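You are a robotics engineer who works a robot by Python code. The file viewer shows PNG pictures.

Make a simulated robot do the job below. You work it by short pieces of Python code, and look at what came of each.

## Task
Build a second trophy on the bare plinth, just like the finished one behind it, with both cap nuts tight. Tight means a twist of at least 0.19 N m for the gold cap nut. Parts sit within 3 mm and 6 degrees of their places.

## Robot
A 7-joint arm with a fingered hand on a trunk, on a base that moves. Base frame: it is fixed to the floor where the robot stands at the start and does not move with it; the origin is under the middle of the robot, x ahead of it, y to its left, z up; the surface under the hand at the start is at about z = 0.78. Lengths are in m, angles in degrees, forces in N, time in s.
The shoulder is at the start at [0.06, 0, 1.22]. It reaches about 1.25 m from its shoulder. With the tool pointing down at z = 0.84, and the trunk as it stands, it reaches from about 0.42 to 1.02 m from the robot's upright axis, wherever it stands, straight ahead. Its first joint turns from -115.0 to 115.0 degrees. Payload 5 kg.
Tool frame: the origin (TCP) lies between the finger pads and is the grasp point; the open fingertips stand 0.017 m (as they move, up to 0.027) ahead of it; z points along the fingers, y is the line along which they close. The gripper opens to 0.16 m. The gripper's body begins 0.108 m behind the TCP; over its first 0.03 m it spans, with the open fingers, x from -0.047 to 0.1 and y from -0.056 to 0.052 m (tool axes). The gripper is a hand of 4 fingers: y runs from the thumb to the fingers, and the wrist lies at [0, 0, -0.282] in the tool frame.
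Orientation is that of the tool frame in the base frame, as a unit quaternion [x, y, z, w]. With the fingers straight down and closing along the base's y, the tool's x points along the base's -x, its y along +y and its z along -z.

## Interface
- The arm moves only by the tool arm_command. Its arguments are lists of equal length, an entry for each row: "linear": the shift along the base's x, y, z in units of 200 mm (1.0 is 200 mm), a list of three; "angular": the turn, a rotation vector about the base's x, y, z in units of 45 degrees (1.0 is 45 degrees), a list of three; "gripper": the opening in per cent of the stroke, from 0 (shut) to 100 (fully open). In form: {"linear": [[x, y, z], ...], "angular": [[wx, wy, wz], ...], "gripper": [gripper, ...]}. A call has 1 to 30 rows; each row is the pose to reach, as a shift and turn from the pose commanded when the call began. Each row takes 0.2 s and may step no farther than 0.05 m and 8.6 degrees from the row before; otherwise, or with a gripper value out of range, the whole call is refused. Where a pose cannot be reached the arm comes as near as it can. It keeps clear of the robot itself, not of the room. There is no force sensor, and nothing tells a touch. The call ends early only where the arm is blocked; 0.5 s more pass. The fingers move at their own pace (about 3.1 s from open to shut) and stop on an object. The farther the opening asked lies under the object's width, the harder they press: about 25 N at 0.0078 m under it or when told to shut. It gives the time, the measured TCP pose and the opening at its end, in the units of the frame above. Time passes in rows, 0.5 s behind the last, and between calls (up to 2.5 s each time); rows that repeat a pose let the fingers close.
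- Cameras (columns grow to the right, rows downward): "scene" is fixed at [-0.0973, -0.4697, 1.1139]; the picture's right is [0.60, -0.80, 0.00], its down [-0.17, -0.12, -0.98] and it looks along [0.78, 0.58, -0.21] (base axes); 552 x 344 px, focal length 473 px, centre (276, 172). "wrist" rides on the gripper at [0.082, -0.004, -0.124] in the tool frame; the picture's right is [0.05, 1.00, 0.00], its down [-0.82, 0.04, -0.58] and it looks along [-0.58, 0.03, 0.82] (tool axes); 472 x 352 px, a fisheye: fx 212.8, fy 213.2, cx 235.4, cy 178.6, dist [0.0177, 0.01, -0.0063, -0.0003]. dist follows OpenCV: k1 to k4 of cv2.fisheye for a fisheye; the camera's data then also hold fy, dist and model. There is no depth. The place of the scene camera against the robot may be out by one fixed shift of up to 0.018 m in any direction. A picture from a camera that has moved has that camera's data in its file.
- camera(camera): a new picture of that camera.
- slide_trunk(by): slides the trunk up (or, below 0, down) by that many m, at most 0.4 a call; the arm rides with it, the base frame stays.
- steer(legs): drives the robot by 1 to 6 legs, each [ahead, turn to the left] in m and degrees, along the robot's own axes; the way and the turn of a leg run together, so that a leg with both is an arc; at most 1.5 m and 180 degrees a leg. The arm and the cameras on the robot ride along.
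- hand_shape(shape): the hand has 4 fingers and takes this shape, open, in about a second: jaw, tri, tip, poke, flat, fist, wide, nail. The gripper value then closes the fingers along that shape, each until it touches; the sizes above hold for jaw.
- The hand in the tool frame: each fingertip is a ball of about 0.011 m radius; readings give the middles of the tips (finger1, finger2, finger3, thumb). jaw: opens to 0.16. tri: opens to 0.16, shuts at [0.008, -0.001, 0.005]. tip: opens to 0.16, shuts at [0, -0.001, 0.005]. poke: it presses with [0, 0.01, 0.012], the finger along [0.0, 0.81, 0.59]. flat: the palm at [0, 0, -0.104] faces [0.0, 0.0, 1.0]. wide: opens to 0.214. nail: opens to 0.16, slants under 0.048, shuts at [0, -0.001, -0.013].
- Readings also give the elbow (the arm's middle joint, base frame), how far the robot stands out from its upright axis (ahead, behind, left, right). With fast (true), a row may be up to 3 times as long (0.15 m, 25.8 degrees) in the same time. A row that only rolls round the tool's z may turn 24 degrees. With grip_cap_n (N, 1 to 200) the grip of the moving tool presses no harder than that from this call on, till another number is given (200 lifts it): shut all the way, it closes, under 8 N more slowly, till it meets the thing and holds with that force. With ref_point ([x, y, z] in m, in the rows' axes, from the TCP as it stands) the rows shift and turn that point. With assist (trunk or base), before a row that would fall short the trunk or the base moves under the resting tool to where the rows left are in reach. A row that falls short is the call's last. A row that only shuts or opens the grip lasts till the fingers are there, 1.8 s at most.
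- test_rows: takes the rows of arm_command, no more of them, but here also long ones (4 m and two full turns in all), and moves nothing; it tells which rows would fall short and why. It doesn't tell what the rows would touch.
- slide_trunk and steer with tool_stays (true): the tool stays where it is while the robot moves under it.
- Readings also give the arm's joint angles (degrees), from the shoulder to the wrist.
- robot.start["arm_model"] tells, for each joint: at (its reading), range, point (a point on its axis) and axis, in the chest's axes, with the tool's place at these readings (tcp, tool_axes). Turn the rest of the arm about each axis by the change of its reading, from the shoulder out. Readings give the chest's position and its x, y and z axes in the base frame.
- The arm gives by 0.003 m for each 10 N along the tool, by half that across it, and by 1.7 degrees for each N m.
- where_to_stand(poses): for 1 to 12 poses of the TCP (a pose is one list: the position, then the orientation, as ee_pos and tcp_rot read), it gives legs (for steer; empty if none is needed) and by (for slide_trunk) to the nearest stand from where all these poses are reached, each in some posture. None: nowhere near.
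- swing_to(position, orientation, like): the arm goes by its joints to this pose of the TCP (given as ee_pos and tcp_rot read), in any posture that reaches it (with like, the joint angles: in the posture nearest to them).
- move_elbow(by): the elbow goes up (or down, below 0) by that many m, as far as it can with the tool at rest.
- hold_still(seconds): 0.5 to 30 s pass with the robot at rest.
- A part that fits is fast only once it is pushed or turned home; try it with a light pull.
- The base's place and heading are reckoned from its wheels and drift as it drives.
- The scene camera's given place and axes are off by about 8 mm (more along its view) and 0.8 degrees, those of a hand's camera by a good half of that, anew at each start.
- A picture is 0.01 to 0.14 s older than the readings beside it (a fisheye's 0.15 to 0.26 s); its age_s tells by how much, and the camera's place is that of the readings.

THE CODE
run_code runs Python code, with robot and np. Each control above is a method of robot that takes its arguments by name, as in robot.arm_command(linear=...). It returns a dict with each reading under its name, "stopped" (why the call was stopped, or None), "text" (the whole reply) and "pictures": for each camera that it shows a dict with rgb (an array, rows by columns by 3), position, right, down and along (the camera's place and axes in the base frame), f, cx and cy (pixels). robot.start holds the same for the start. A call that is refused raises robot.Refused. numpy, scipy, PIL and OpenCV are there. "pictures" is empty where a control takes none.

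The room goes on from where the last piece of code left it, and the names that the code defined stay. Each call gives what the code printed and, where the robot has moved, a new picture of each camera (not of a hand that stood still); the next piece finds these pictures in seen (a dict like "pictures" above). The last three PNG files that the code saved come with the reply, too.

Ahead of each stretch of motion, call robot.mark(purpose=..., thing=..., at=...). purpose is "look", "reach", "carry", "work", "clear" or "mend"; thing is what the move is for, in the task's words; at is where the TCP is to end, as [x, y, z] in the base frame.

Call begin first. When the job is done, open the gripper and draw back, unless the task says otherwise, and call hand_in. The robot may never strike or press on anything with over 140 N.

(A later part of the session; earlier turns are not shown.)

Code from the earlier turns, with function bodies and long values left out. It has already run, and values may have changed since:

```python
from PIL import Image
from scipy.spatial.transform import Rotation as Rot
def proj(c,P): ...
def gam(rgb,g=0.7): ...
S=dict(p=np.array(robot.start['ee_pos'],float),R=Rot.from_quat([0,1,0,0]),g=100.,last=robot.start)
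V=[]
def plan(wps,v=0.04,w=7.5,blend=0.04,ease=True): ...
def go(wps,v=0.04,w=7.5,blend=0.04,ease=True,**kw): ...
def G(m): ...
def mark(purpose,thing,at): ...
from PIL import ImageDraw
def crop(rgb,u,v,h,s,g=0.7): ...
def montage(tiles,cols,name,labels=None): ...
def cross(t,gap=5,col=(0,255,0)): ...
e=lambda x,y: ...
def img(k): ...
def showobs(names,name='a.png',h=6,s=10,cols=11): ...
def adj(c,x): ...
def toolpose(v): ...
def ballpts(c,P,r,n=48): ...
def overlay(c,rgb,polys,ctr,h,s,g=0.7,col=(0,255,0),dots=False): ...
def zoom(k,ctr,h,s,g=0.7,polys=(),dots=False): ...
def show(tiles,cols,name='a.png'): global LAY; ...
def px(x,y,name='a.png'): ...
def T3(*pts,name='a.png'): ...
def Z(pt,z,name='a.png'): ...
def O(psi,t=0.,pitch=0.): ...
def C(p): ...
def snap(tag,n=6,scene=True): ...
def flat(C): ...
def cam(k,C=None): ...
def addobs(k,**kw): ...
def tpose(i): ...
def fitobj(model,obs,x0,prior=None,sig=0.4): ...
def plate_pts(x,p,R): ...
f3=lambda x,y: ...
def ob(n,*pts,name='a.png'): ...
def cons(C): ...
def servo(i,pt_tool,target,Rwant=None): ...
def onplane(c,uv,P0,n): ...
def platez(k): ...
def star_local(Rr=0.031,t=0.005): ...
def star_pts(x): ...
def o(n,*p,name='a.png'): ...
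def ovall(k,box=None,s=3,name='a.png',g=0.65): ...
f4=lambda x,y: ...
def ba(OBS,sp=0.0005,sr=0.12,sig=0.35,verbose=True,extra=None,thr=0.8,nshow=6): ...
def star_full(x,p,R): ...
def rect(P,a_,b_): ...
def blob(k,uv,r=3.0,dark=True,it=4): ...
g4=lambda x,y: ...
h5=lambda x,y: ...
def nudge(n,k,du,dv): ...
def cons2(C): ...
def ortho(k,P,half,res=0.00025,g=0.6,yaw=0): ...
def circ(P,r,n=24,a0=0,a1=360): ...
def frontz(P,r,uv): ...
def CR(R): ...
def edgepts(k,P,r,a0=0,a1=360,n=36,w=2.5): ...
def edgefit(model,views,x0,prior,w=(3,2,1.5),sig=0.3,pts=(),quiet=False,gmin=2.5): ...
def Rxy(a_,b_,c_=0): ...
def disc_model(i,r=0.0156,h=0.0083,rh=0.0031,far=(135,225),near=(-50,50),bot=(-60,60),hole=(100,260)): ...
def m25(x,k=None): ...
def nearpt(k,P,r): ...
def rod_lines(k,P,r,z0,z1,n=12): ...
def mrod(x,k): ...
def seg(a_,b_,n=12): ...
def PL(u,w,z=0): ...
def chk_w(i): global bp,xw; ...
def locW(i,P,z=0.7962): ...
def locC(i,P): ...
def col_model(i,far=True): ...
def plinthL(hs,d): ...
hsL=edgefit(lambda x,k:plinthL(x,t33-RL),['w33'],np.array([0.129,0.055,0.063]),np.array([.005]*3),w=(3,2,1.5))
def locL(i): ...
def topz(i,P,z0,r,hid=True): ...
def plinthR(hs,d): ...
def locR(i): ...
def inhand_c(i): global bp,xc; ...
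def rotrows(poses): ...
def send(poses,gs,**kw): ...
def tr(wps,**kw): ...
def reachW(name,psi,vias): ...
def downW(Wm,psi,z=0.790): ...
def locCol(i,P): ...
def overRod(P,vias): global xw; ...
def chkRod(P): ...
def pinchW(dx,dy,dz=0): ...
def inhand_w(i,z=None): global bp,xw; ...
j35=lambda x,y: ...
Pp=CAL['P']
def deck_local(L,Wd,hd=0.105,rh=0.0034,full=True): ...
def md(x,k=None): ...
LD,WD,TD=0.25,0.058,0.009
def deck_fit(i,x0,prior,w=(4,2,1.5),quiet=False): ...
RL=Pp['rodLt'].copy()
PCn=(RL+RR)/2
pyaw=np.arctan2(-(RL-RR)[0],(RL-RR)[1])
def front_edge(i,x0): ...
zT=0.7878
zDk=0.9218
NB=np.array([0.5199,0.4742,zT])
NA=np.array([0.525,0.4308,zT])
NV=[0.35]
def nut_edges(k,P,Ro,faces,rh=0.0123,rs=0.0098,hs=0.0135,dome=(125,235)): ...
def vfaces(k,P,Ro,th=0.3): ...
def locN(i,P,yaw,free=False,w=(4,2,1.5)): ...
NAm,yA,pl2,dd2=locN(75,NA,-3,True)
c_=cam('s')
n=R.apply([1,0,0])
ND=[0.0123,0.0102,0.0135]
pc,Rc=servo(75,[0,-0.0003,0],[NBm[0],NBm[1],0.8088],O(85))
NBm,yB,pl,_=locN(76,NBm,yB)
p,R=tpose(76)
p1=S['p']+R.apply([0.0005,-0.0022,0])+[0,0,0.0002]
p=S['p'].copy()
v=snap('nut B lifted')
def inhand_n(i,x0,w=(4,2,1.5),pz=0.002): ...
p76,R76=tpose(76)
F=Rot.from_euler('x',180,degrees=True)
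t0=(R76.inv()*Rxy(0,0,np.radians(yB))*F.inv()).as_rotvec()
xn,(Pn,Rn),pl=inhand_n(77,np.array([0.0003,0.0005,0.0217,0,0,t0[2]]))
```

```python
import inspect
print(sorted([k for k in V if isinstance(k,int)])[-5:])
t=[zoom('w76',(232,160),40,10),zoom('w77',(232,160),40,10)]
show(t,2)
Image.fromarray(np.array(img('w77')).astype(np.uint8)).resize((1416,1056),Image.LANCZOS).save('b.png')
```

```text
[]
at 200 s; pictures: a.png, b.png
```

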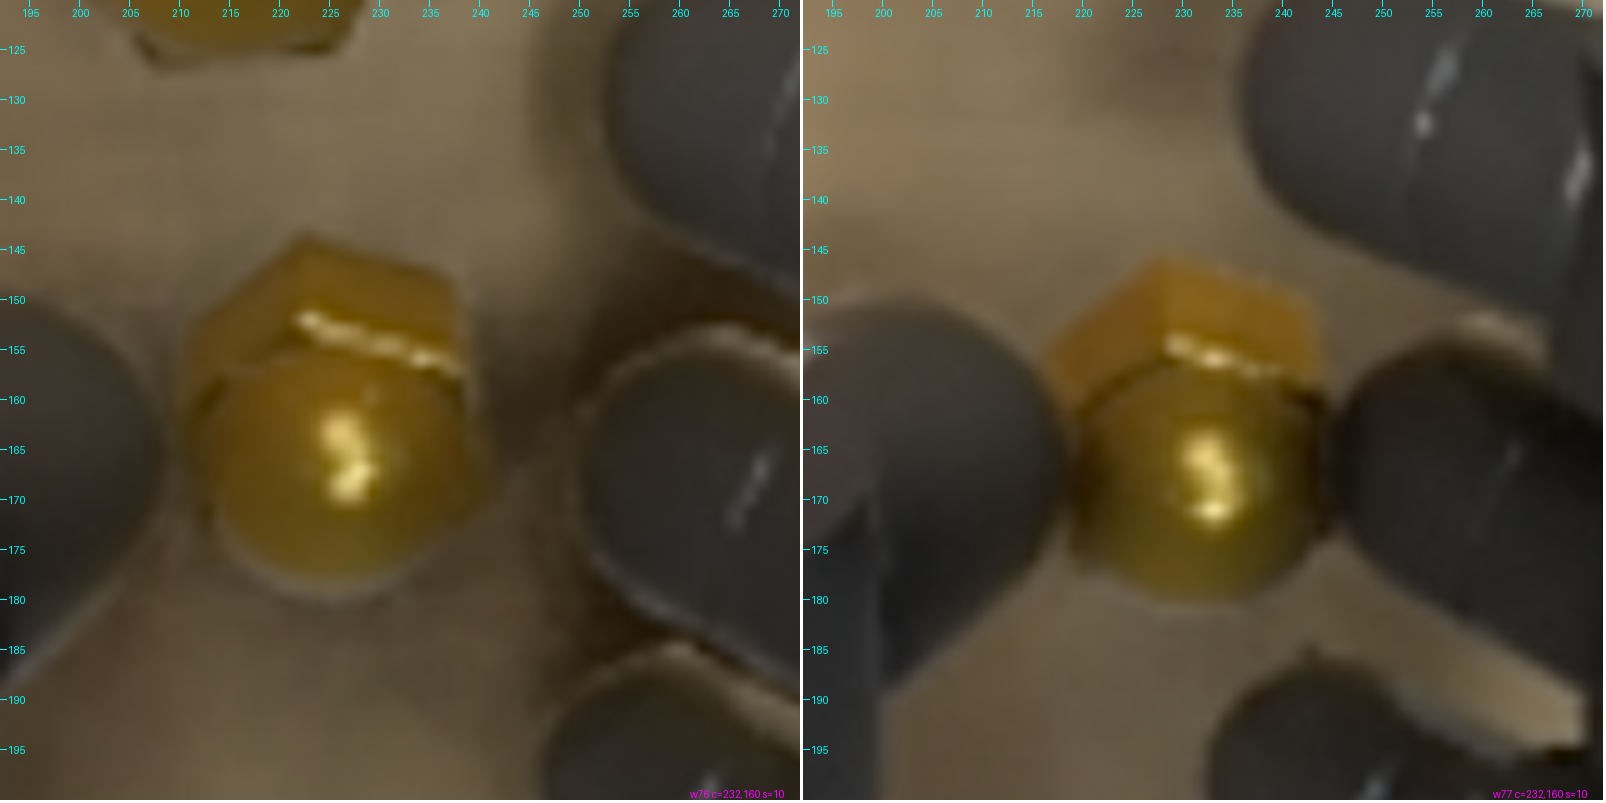

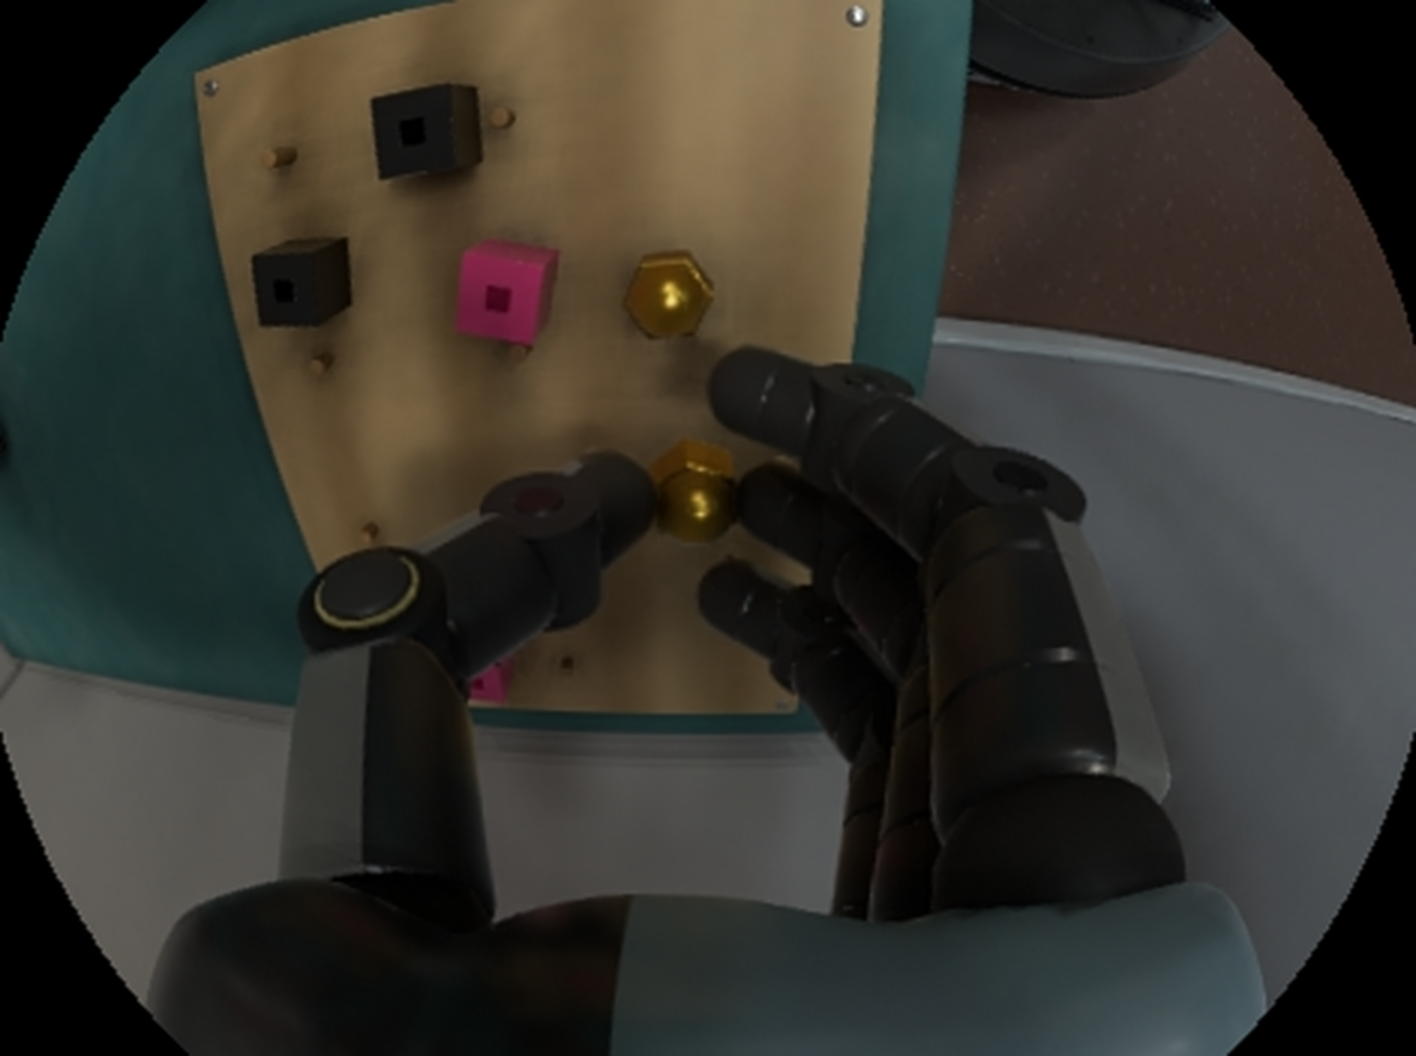

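```python
def inhand_n2(i,x0,w=(3,2,1.5),pz=0.0003,pt=0.015):
    k='w%d'%i; p,R=tpose(i); F=Rot.from_euler('x',180,degrees=True)
    pose=lambda x:(p+R.apply(x[:3]),R*Rxy(x[3],x[4])*Rxy(0,0,x[5])*F)
    fs=vfaces(k,*pose(x0)); m=lambda x,k=k:nut_edges(k,*pose(x),fs,*ND)
    x=edgefit(m,[k],x0,np.array([.003,.003,pz,pt,pt,.3]),w=w); return x,pose(x),m(x)
p76,R76=tpose(76); print(p76)
x76,_,m76=inhand_n2(76,np.array([0.0,-0.002,p76[2]-zT,0,0,xn[5]]))
x77,_,m77=inhand_n2(77,np.array([-0.0005,0.0021,0.0197,0,0,xn[5]]))
show([zoom('w76',(232,160),40,10,polys=m76,dots=True),zoom('w77',(232,160),40,10,polys=m77,dots=True)],2)
S['off']=np.array([0.004,0.0015,-0.0015])
wps=[(C([0.535,0.474,0.93]),CR(O(88)),None),(C([0.78,0.455,1.01]),CR(O(103)),None),(C([0.9407,0.4307,1.0]),CR(O(115)),None),(C([0.9407,0.4307,0.972]),None,None)]
print(tr(wps))
```

```text
[0.5195 0.4745 0.8096]
edgefit rms 0.75 x [ 0.001  -0.0014  0.0216 -0.0004  0.0183 -0.2573] sd [0.0002 0.0002 0.0003 0.0125 0.0119 0.0287]
edgefit rms 0.69 x [-0.0002  0.0025  0.0199 -0.0066 -0.017  -0.2302] sd [0.0002 0.0002 0.0003 0.0129 0.0132 0.0274]
every row is in reach (15 rows)
at 200 s; pictures: scene, wrist, a.png
```

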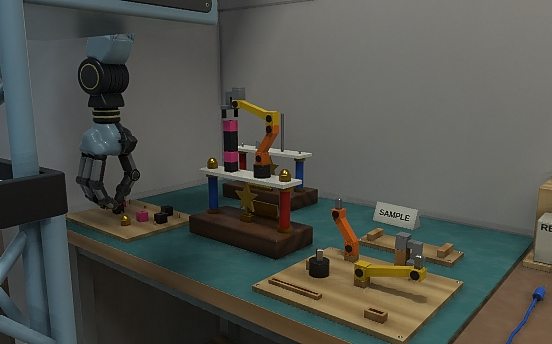

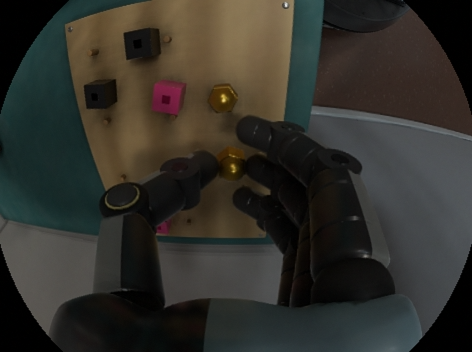

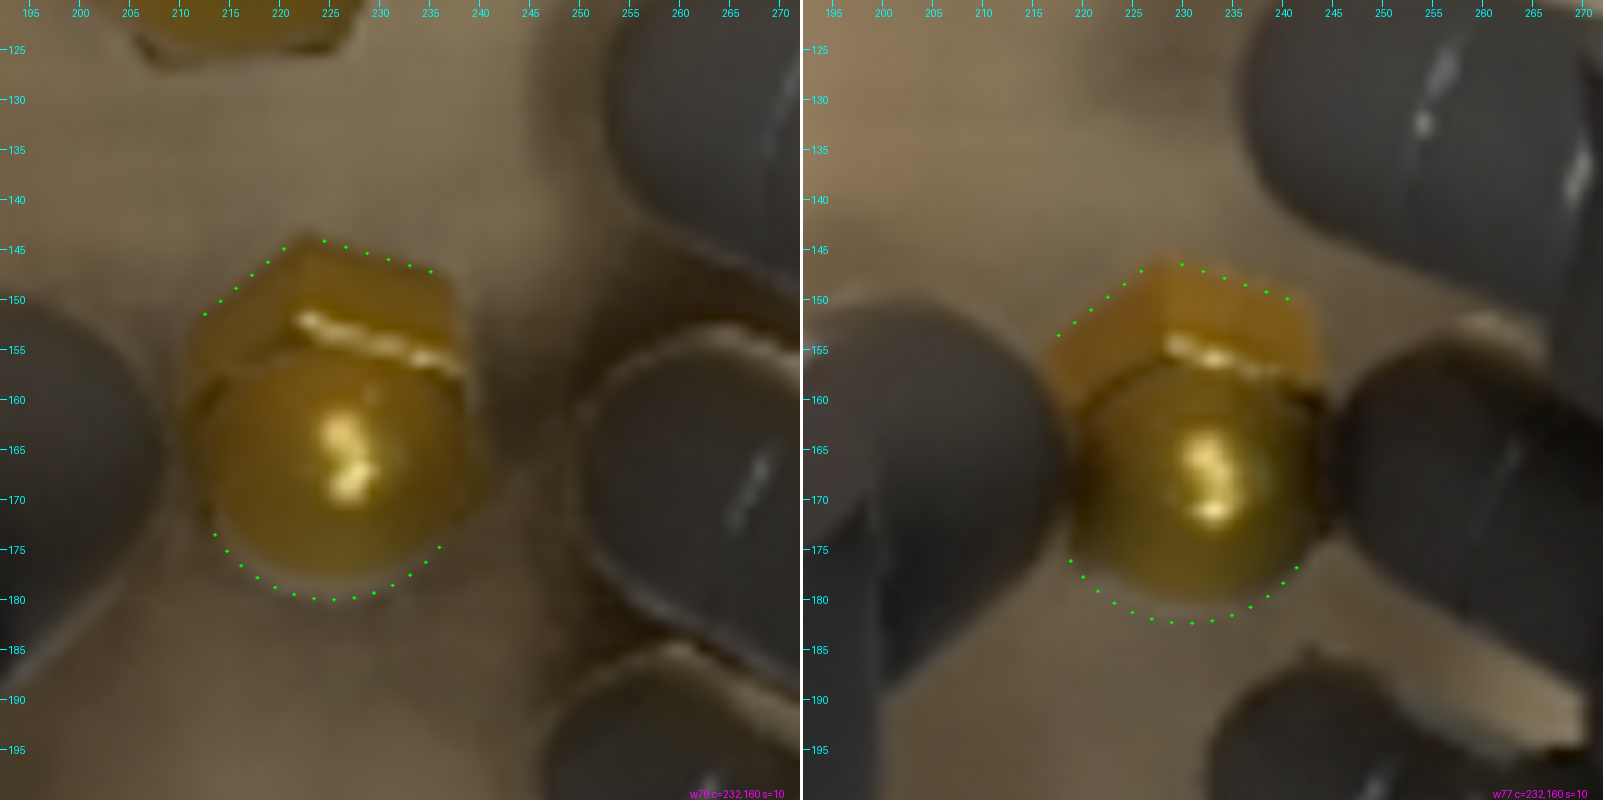

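```python
xn=x77.copy()
mark('carry','gold cap nut',[0.9407,0.4307,0.945])
Rw=O(115); pt=np.array([0.9407,0.4307,0.952])-Rw.apply(xn[:3])
wps=[(C([0.535,0.474,0.93]),CR(O(88)),None),(C([0.78,0.455,1.01]),CR(O(103)),None),(C(pt+[0,0,0.035]),CR(Rw),None),(C(pt),None,None)]
go(wps)
snap('nutB over left stud')
i=len(V)-1
Image.fromarray(gam(np.array(img('w%d'%i)),0.7).astype(np.uint8)).resize((1416,1056),Image.LANCZOS).save('b.png')
```

```text
V78 nutB over left stud: tp=[0.9426 0.4317 0.9714] cam-cmd=[ 3.5  1.6 -2. ] read-cmd=[ 1.9  1.1 -2.4] dR=[-0.1  -0.38 -0.02] op=0.0167 J=[-12.3, 78.4, 42.1, 52.0, -47.4, 63.3, -156.1]
   tips=[[29.5, 13.8, 4.5], [-0.5, 23.3, 7.0], [-30.3, 14.4, 4.6], [-0.5, -19.1, 2.7]]
at 204 s; pictures: scene, wrist, b.png
```

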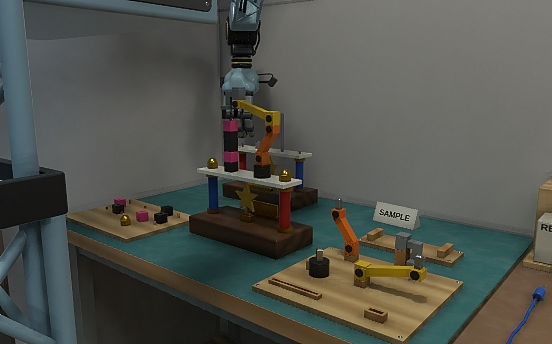

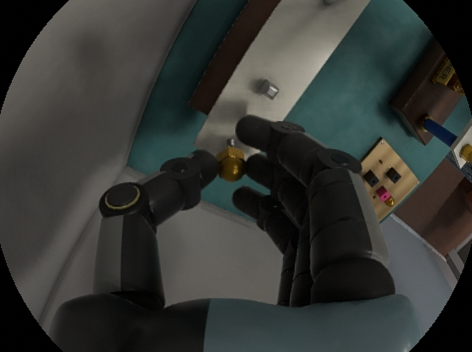

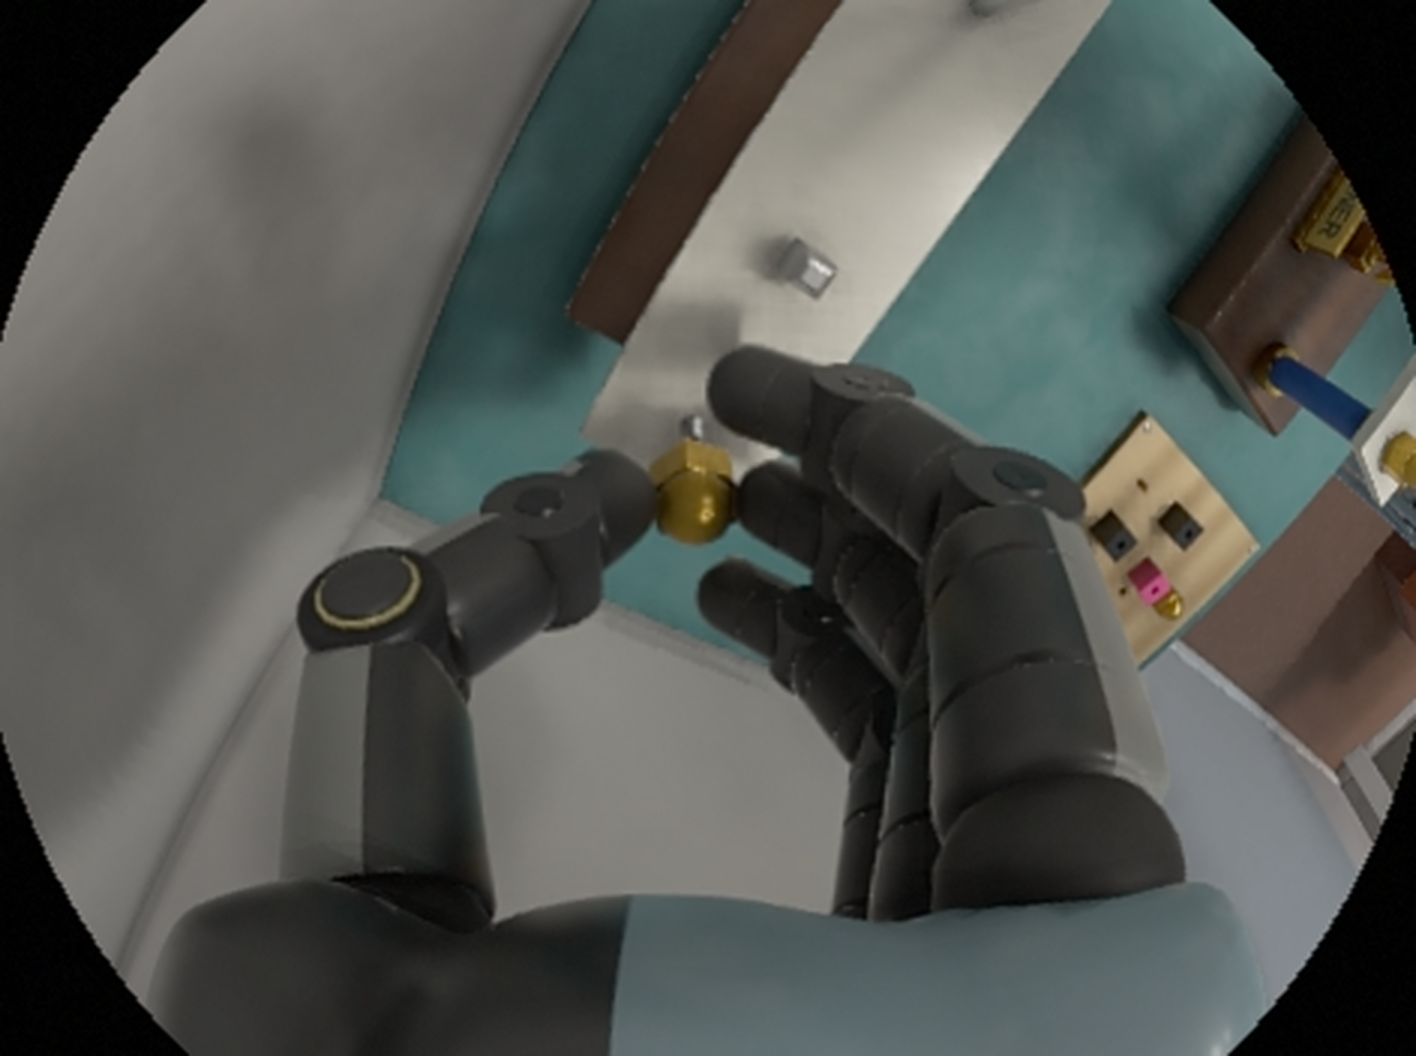

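```python
def DK(l,d=np.zeros(4)):
    """deck-frame points (origin deck top centre) to world; d: shift xyz and yaw"""
    return np.array([PCn[0],PCn[1],zDk])+d[:3]+Rot.from_euler('z',np.radians(pyaw)+d[3]).apply(l)
def sq(c,h,z): return np.array([[c[0]+a*h,c[1]+b*h,z] for a,b in[(1,1),(1,-1),(-1,-1),(-1,1),(1,1)]])
def deckpolys(d=np.zeros(4)):
    L=[seg([WD/2,-.125,0],[WD/2,.125,0],40),seg([-WD/2,-.125,0],[-WD/2,.125,0],40),seg([-WD/2,.125,0],[WD/2,.125,0],12),seg([-WD/2,-.125,0],[WD/2,-.125,0],12)]
    for s_ in(1,-1): L+=[circ([0,.105*s_,0],.0033,16,0,360),circ([0,.105*s_,.0085],.002,12,0,360)]
    L+=[sq([0,.0455],.005,0),sq([0,.0455],.005,.02),sq([0,-.045],.00275,0),sq([0,-.045],.00275,.104)]
    return [DK(l,d) for l in L]
x78,(Pn,Rn),m78=inhand_n2(78,xn)
print(Pn,WD)
show([zoom('w78',(232,145),30,14,polys=deckpolys()+m78,dots=True),zoom('w78',(255,100),70,6,polys=deckpolys(),dots=True)],2)
```

```text
edgefit rms 0.94 x [ 0.0006  0.0036  0.02   -0.0205 -0.0331 -0.1455] sd [0.0002 0.0002 0.0003 0.0127 0.012  0.0333]
[0.9397 0.4296 0.9513] 0.058
at 204 s; pictures: a.png
```

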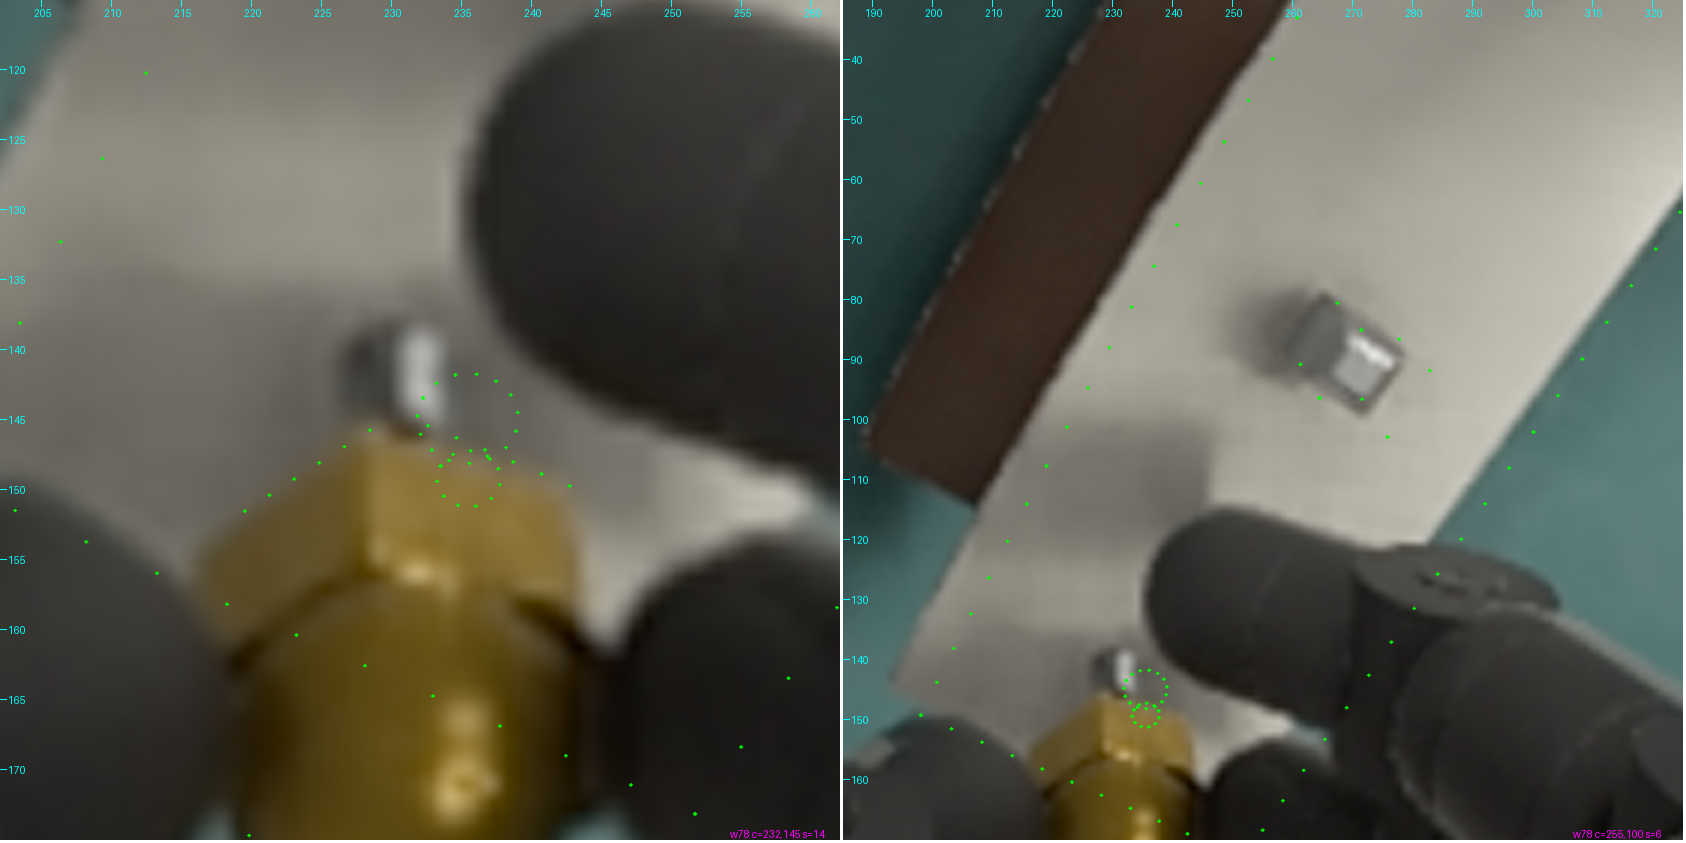

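```python
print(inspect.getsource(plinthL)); print(hsL); print(Pp)
def fitdeck(i,segs,x0=np.zeros(4),prior=(.004,.004,.003,.02),w=(6,3,1.5),extra=()):
    k='w%d'%i
    m=lambda x,k=k:[DK(s_,x) for s_ in segs]
    x=edgefit(m,[k],np.array(x0,float),np.array(prior),w=w); return x,m(x)
segs=[seg([WD/2,-.04,0],[WD/2,.122,0],24),seg([-WD/2,-.04,0],[-WD/2,.055,0],16),seg([.018,.125,0],[.027,.125,0],4)]
xd,md=fitdeck(78,segs,x0=[.003,-.004,0,0])
show([zoom('w78',(232,145),30,14,polys=deckpolys(xd),dots=True),zoom('w78',(255,100),70,6,polys=deckpolys(xd),dots=True)],2)
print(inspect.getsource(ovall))
```

```text
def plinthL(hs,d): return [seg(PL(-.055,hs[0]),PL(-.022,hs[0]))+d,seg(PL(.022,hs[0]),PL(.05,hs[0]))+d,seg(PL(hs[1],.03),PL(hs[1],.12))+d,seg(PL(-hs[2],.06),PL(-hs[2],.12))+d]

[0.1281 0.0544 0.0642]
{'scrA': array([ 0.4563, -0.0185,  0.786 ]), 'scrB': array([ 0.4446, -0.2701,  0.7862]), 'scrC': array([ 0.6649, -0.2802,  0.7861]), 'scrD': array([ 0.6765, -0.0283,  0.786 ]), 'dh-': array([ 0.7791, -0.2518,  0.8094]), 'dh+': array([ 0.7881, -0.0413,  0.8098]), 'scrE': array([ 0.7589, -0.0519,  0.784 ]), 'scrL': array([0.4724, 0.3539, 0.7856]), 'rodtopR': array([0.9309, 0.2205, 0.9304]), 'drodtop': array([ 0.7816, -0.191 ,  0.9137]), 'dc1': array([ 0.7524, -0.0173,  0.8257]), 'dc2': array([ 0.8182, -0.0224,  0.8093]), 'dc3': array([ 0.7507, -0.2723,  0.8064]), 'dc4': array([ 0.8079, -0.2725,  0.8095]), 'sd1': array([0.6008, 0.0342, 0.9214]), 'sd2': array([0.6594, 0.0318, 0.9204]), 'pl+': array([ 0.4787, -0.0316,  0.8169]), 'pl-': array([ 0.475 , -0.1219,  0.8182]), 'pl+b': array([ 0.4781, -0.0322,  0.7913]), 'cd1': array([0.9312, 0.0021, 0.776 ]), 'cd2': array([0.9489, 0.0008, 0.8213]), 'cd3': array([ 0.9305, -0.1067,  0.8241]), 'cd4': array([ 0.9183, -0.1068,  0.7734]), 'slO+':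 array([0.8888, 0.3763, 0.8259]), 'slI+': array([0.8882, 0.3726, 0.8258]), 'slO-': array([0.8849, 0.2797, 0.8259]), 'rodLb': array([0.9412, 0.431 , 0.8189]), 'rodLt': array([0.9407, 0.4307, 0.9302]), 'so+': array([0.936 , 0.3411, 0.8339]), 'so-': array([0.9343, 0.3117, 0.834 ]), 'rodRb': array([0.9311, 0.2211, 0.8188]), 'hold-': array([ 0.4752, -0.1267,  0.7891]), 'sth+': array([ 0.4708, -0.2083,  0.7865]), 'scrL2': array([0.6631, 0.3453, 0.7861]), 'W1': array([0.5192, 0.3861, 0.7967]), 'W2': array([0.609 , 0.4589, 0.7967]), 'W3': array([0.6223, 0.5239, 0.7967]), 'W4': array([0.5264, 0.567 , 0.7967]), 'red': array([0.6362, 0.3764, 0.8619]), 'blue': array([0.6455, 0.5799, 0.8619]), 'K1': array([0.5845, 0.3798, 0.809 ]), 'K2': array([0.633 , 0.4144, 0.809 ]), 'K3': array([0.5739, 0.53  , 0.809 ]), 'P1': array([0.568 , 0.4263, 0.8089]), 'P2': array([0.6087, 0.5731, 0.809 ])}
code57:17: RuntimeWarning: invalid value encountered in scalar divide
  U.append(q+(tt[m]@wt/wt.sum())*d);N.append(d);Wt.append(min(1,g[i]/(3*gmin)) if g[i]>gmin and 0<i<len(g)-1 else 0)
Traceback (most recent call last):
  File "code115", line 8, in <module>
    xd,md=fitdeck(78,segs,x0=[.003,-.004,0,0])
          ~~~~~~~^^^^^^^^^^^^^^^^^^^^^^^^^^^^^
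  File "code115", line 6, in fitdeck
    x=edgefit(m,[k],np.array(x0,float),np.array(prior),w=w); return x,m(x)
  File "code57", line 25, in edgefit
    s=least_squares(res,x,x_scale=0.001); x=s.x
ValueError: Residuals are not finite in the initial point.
at 204 s; pictures: none, as the robot has not moved
```

```python
def inside(k,pl,m=8):
    u=proj(cam(k),pl); ok=(u[:,0]>m)&(u[:,0]<472-m)&(u[:,1]>m)&(u[:,1]<352-m)&(np.hypot(u[:,0]-235.4,u[:,1]-178.6)<235)
    return ok
def fitdeck(i,segs,x0=np.zeros(4),prior=(.004,.004,.003,.02),w=(6,3,1.5)):
    k='w%d'%i; x0=np.array(x0,float)
    segs=[s_[inside(k,DK(s_,x0))] for s_ in segs]; segs=[s_ for s_ in segs if len(s_)>2]
    m=lambda x,k=k:[DK(s_,x) for s_ in segs]
    x=edgefit(m,[k],x0,np.array(prior),w=w); return x,m(x)
xd,md=fitdeck(78,segs,x0=[.003,-.004,0,0])
show([zoom('w78',(232,145),30,14,polys=deckpolys(xd),dots=True),zoom('w78',(265,90),105,4,polys=deckpolys(xd),dots=True)],2)
c_=cam('w78'); im=Image.fromarray(gam(np.array(img('w78')),0.7).astype(np.uint8)).resize((1888,1408),Image.LANCZOS); d=ImageDraw.Draw(im)
for n,P in Pp.items():
    u=proj(c_,P)[0]; 
    if 0<u[0]<472 and 0<u[1]<352: d.ellipse([(u[0]+.5)*4-3,(u[1]+.5)*4-3,(u[0]+.5)*4+3,(u[1]+.5)*4+3],outline='lime'); d.text(((u[0]+.5)*4+5,(u[1]+.5)*4),n,fill='cyan')
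im.save('b.png')
```

```text
edgefit rms 0.82 x [ 0.0015 -0.0006  0.0006 -0.0436] sd [0.0001 0.0003 0.0003 0.0015]
at 204 s; pictures: a.png, b.png
```

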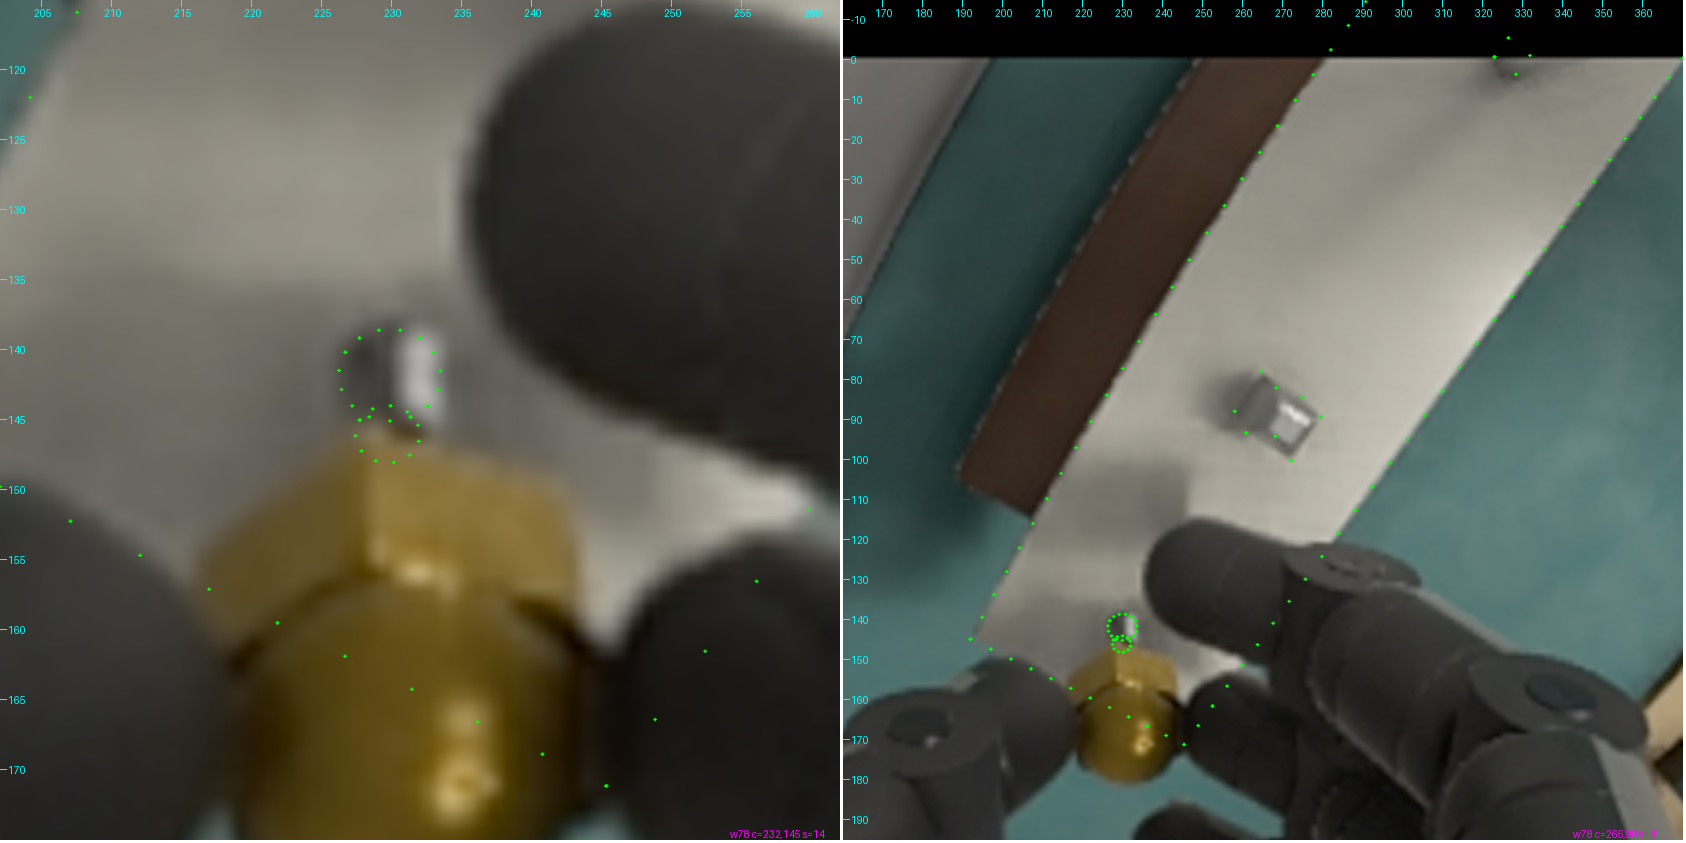

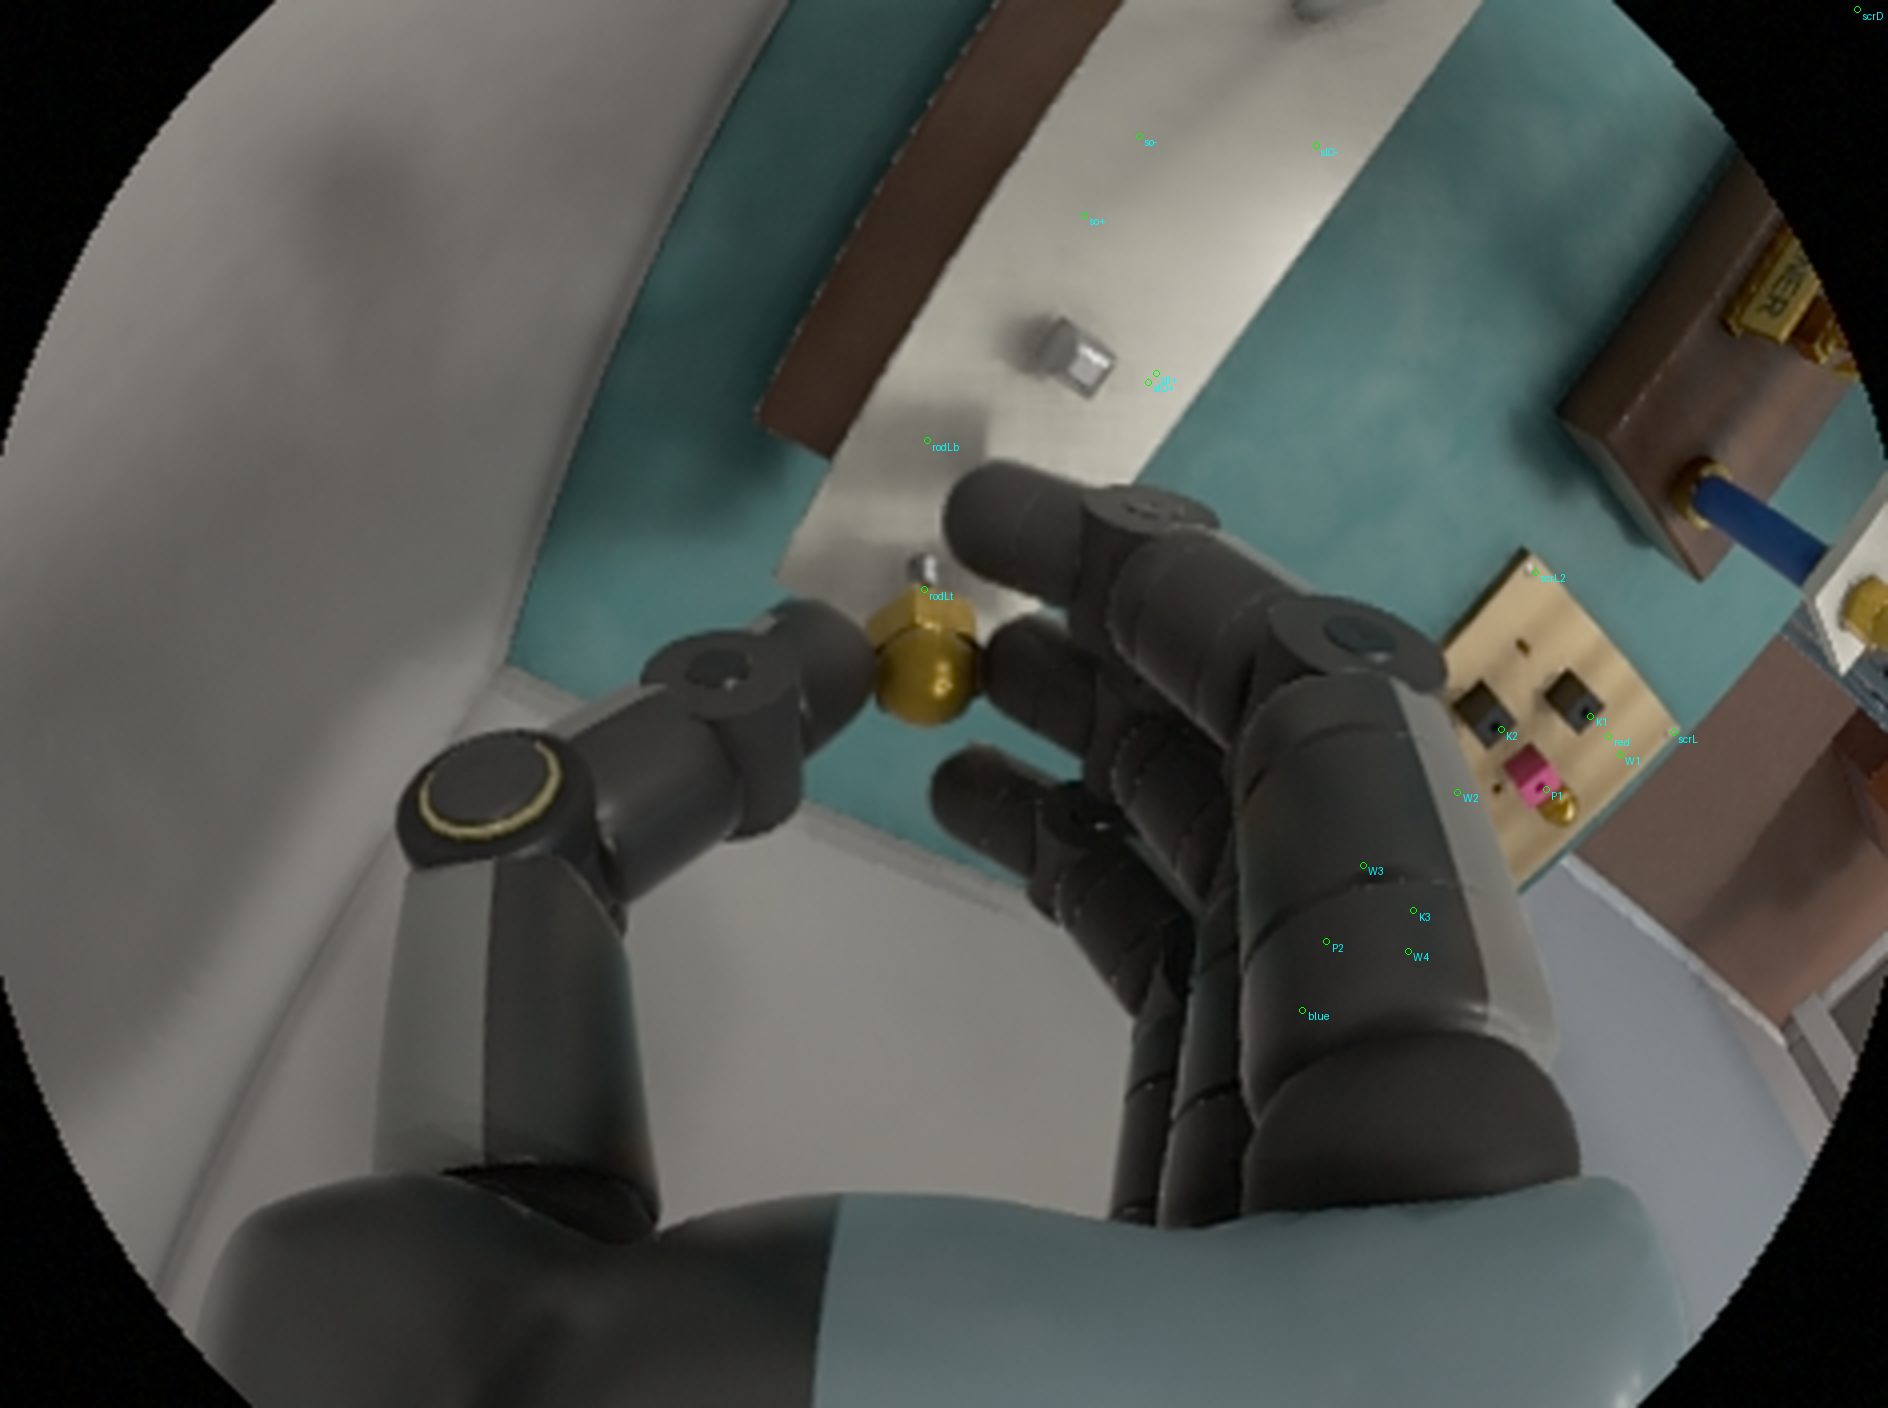

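```python
print(pyaw)
def DK(l,d=np.zeros(4)):
    return np.array([PCn[0],PCn[1],zDk])+d[:3]+Rot.from_euler('z',pyaw+d[3]).apply(l)
xd,md=fitdeck(78,segs,x0=[.0015,-.0006,0,0],prior=(.003,.003,.001,.01),w=(3,1.5))
st=DK([0,.105,0],xd); p,R=tpose(78); Pn=p+R.apply(xn[:3]); print(st,Pn, (R*O(115).inv()).as_rotvec(degrees=True))
print('stud px',proj(cam('w78'),st))
pc,Rc=servo(78,xn[:3],st+[0,0,0.0055],O(115)); print(pc-S['p'])
```

```text
-0.0465984344497397
edgefit rms 0.74 x [ 0.0015 -0.0005  0.0005  0.0015] sd [0.0001 0.0003 0.0003 0.0015]
[0.942  0.43   0.9223] [0.9403 0.4308 0.9515] [-0.0029 -0.1807 -0.2667]
stud px [[229.7691 141.8158]]
[ 0.0017 -0.0008 -0.0237]
at 204 s; pictures: none, as the robot has not moved
```

```python
pc,Rc=servo(78,xn[:3],st+[0,0,0.0045],O(115))
go([(pc+[0,0,0.012],Rc,None),(pc,None,None)],v=0.006,blend=0.002)
snap('nutB on stud'); i=len(V)-1
segsL=segs
xd,md=fitdeck(i,segs,x0=xd,prior=(.003,.003,.001,.01),w=(3,1.5))
x79,(Pn,Rn),m=inhand_n2(i,xn,w=(1.5,1))
st=DK([0,.105,0],xd); p,R=tpose(i); print(st,p+R.apply(xn[:3]))
show([zoom('w78',(232,160),30,14),zoom('w%d'%i,(232,160),30,14,polys=deckpolys(xd),dots=True)],2)
```

```text
V79 nutB on stud: tp=[0.9447 0.4305 0.9475] cam-cmd=[ 3.8  1.2 -1.2] read-cmd=[ 2.2  1.1 -1.5] dR=[ 0.15 -0.47  0.09] op=0.0157 J=[-12.7, 80.4, 41.7, 50.4, -47.6, 62.4, -157.1]
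   tips=[[29.6, 13.7, 5.1], [-0.5, 23.3, 7.0], [-30.3, 14.4, 4.6], [0.6, -17.4, 2.9]]
edgefit rms 0.56 x [ 0.0016 -0.0033  0.0012  0.0003] sd [0.0001 0.0003 0.0002 0.0013]
edgefit rms 0.85 x [ 0.0001  0.0036  0.02    0.0028 -0.0269 -0.1484] sd [0.0002 0.0002 0.0003 0.013  0.0117 0.0324]
[0.9423 0.4272 0.923 ] [0.9423 0.4297 0.9276]
at 206 s; pictures: scene, wrist, a.png
```

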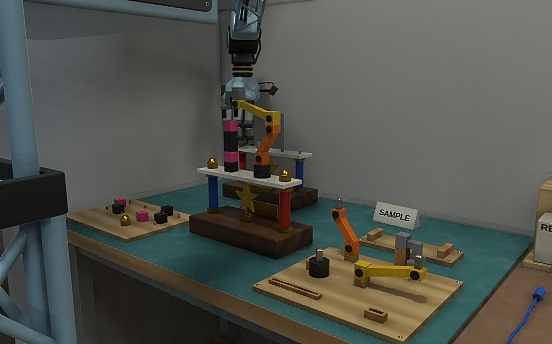

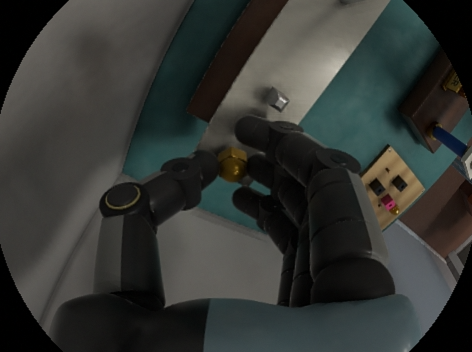

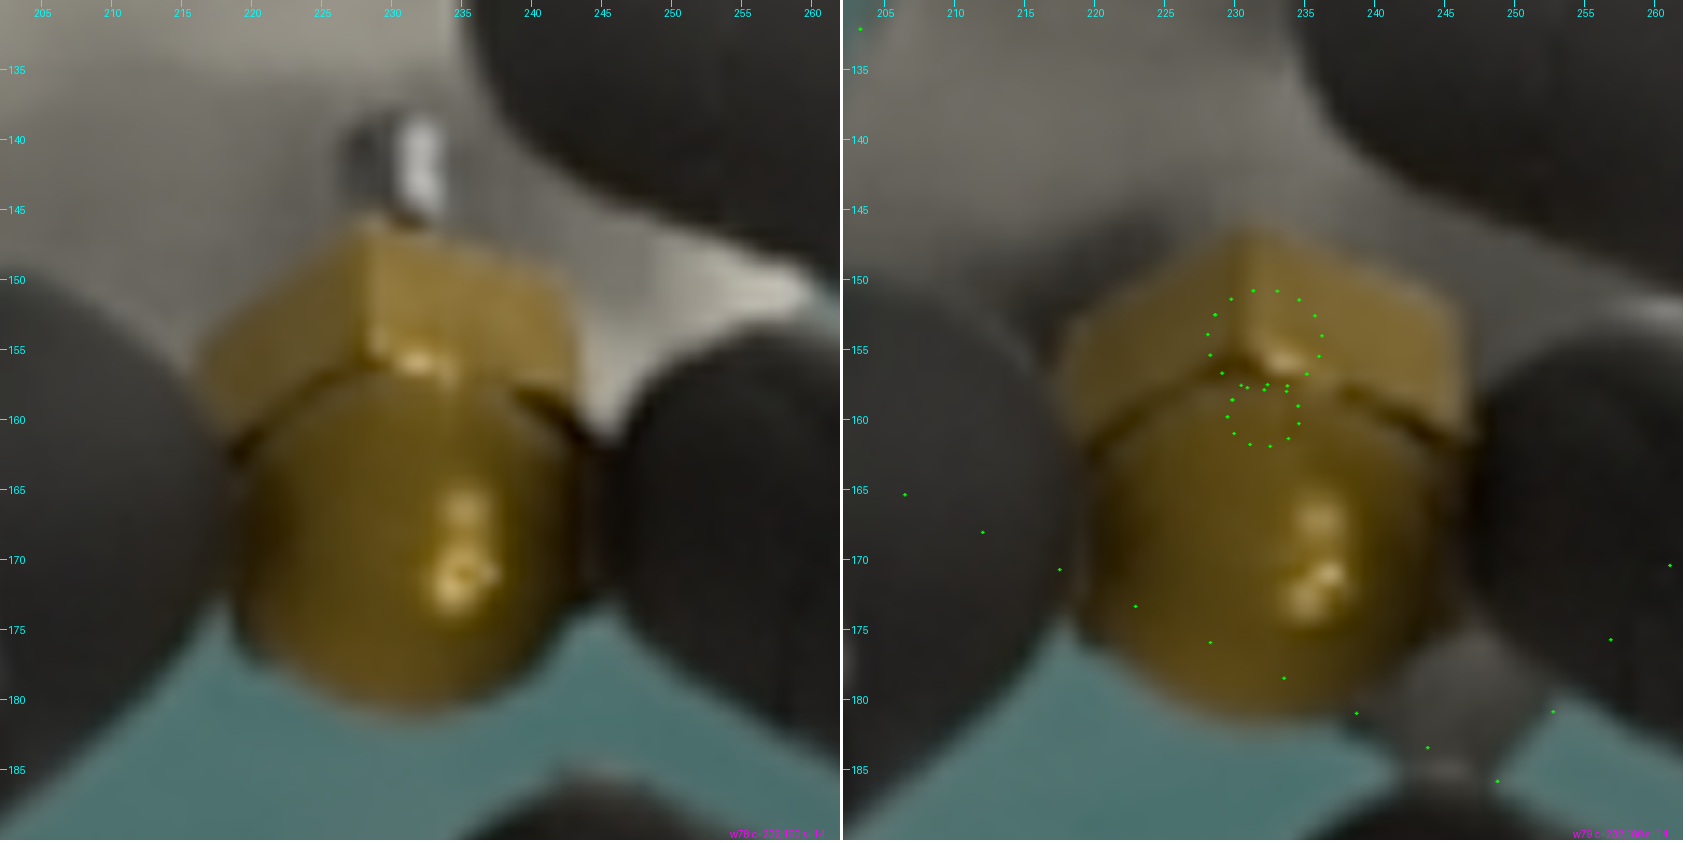

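```python
def pegtop(h=0.0036,z=0.0195,c=.0455): return [seg([a[0]*h,c+a[1]*h,z],[b[0]*h,c+b[1]*h,z],3) for a,b in[((1,.6),(1,-.6)),((.6,-1),(-.6,-1)),((-1,-.6),(-1,.6)),((-.6,1),(.6,1))]]
xd0=np.array([0.0015,-0.0005,0.0005,0.0])
show([zoom('w78',DK([0,.0455,.01]),24,16,polys=deckpolys(xd0),dots=True),zoom('w79',DK([0,.0455,.01]),24,16,polys=deckpolys(xd0),dots=True),zoom('w79',(232,150),48,8,polys=deckpolys(xd0),dots=True),zoom('s79',RL*[1,1,0]+[0,0,.93],24,16,polys=deckpolys(),dots=True)],2)
```

```text
at 206 s; pictures: a.png
```

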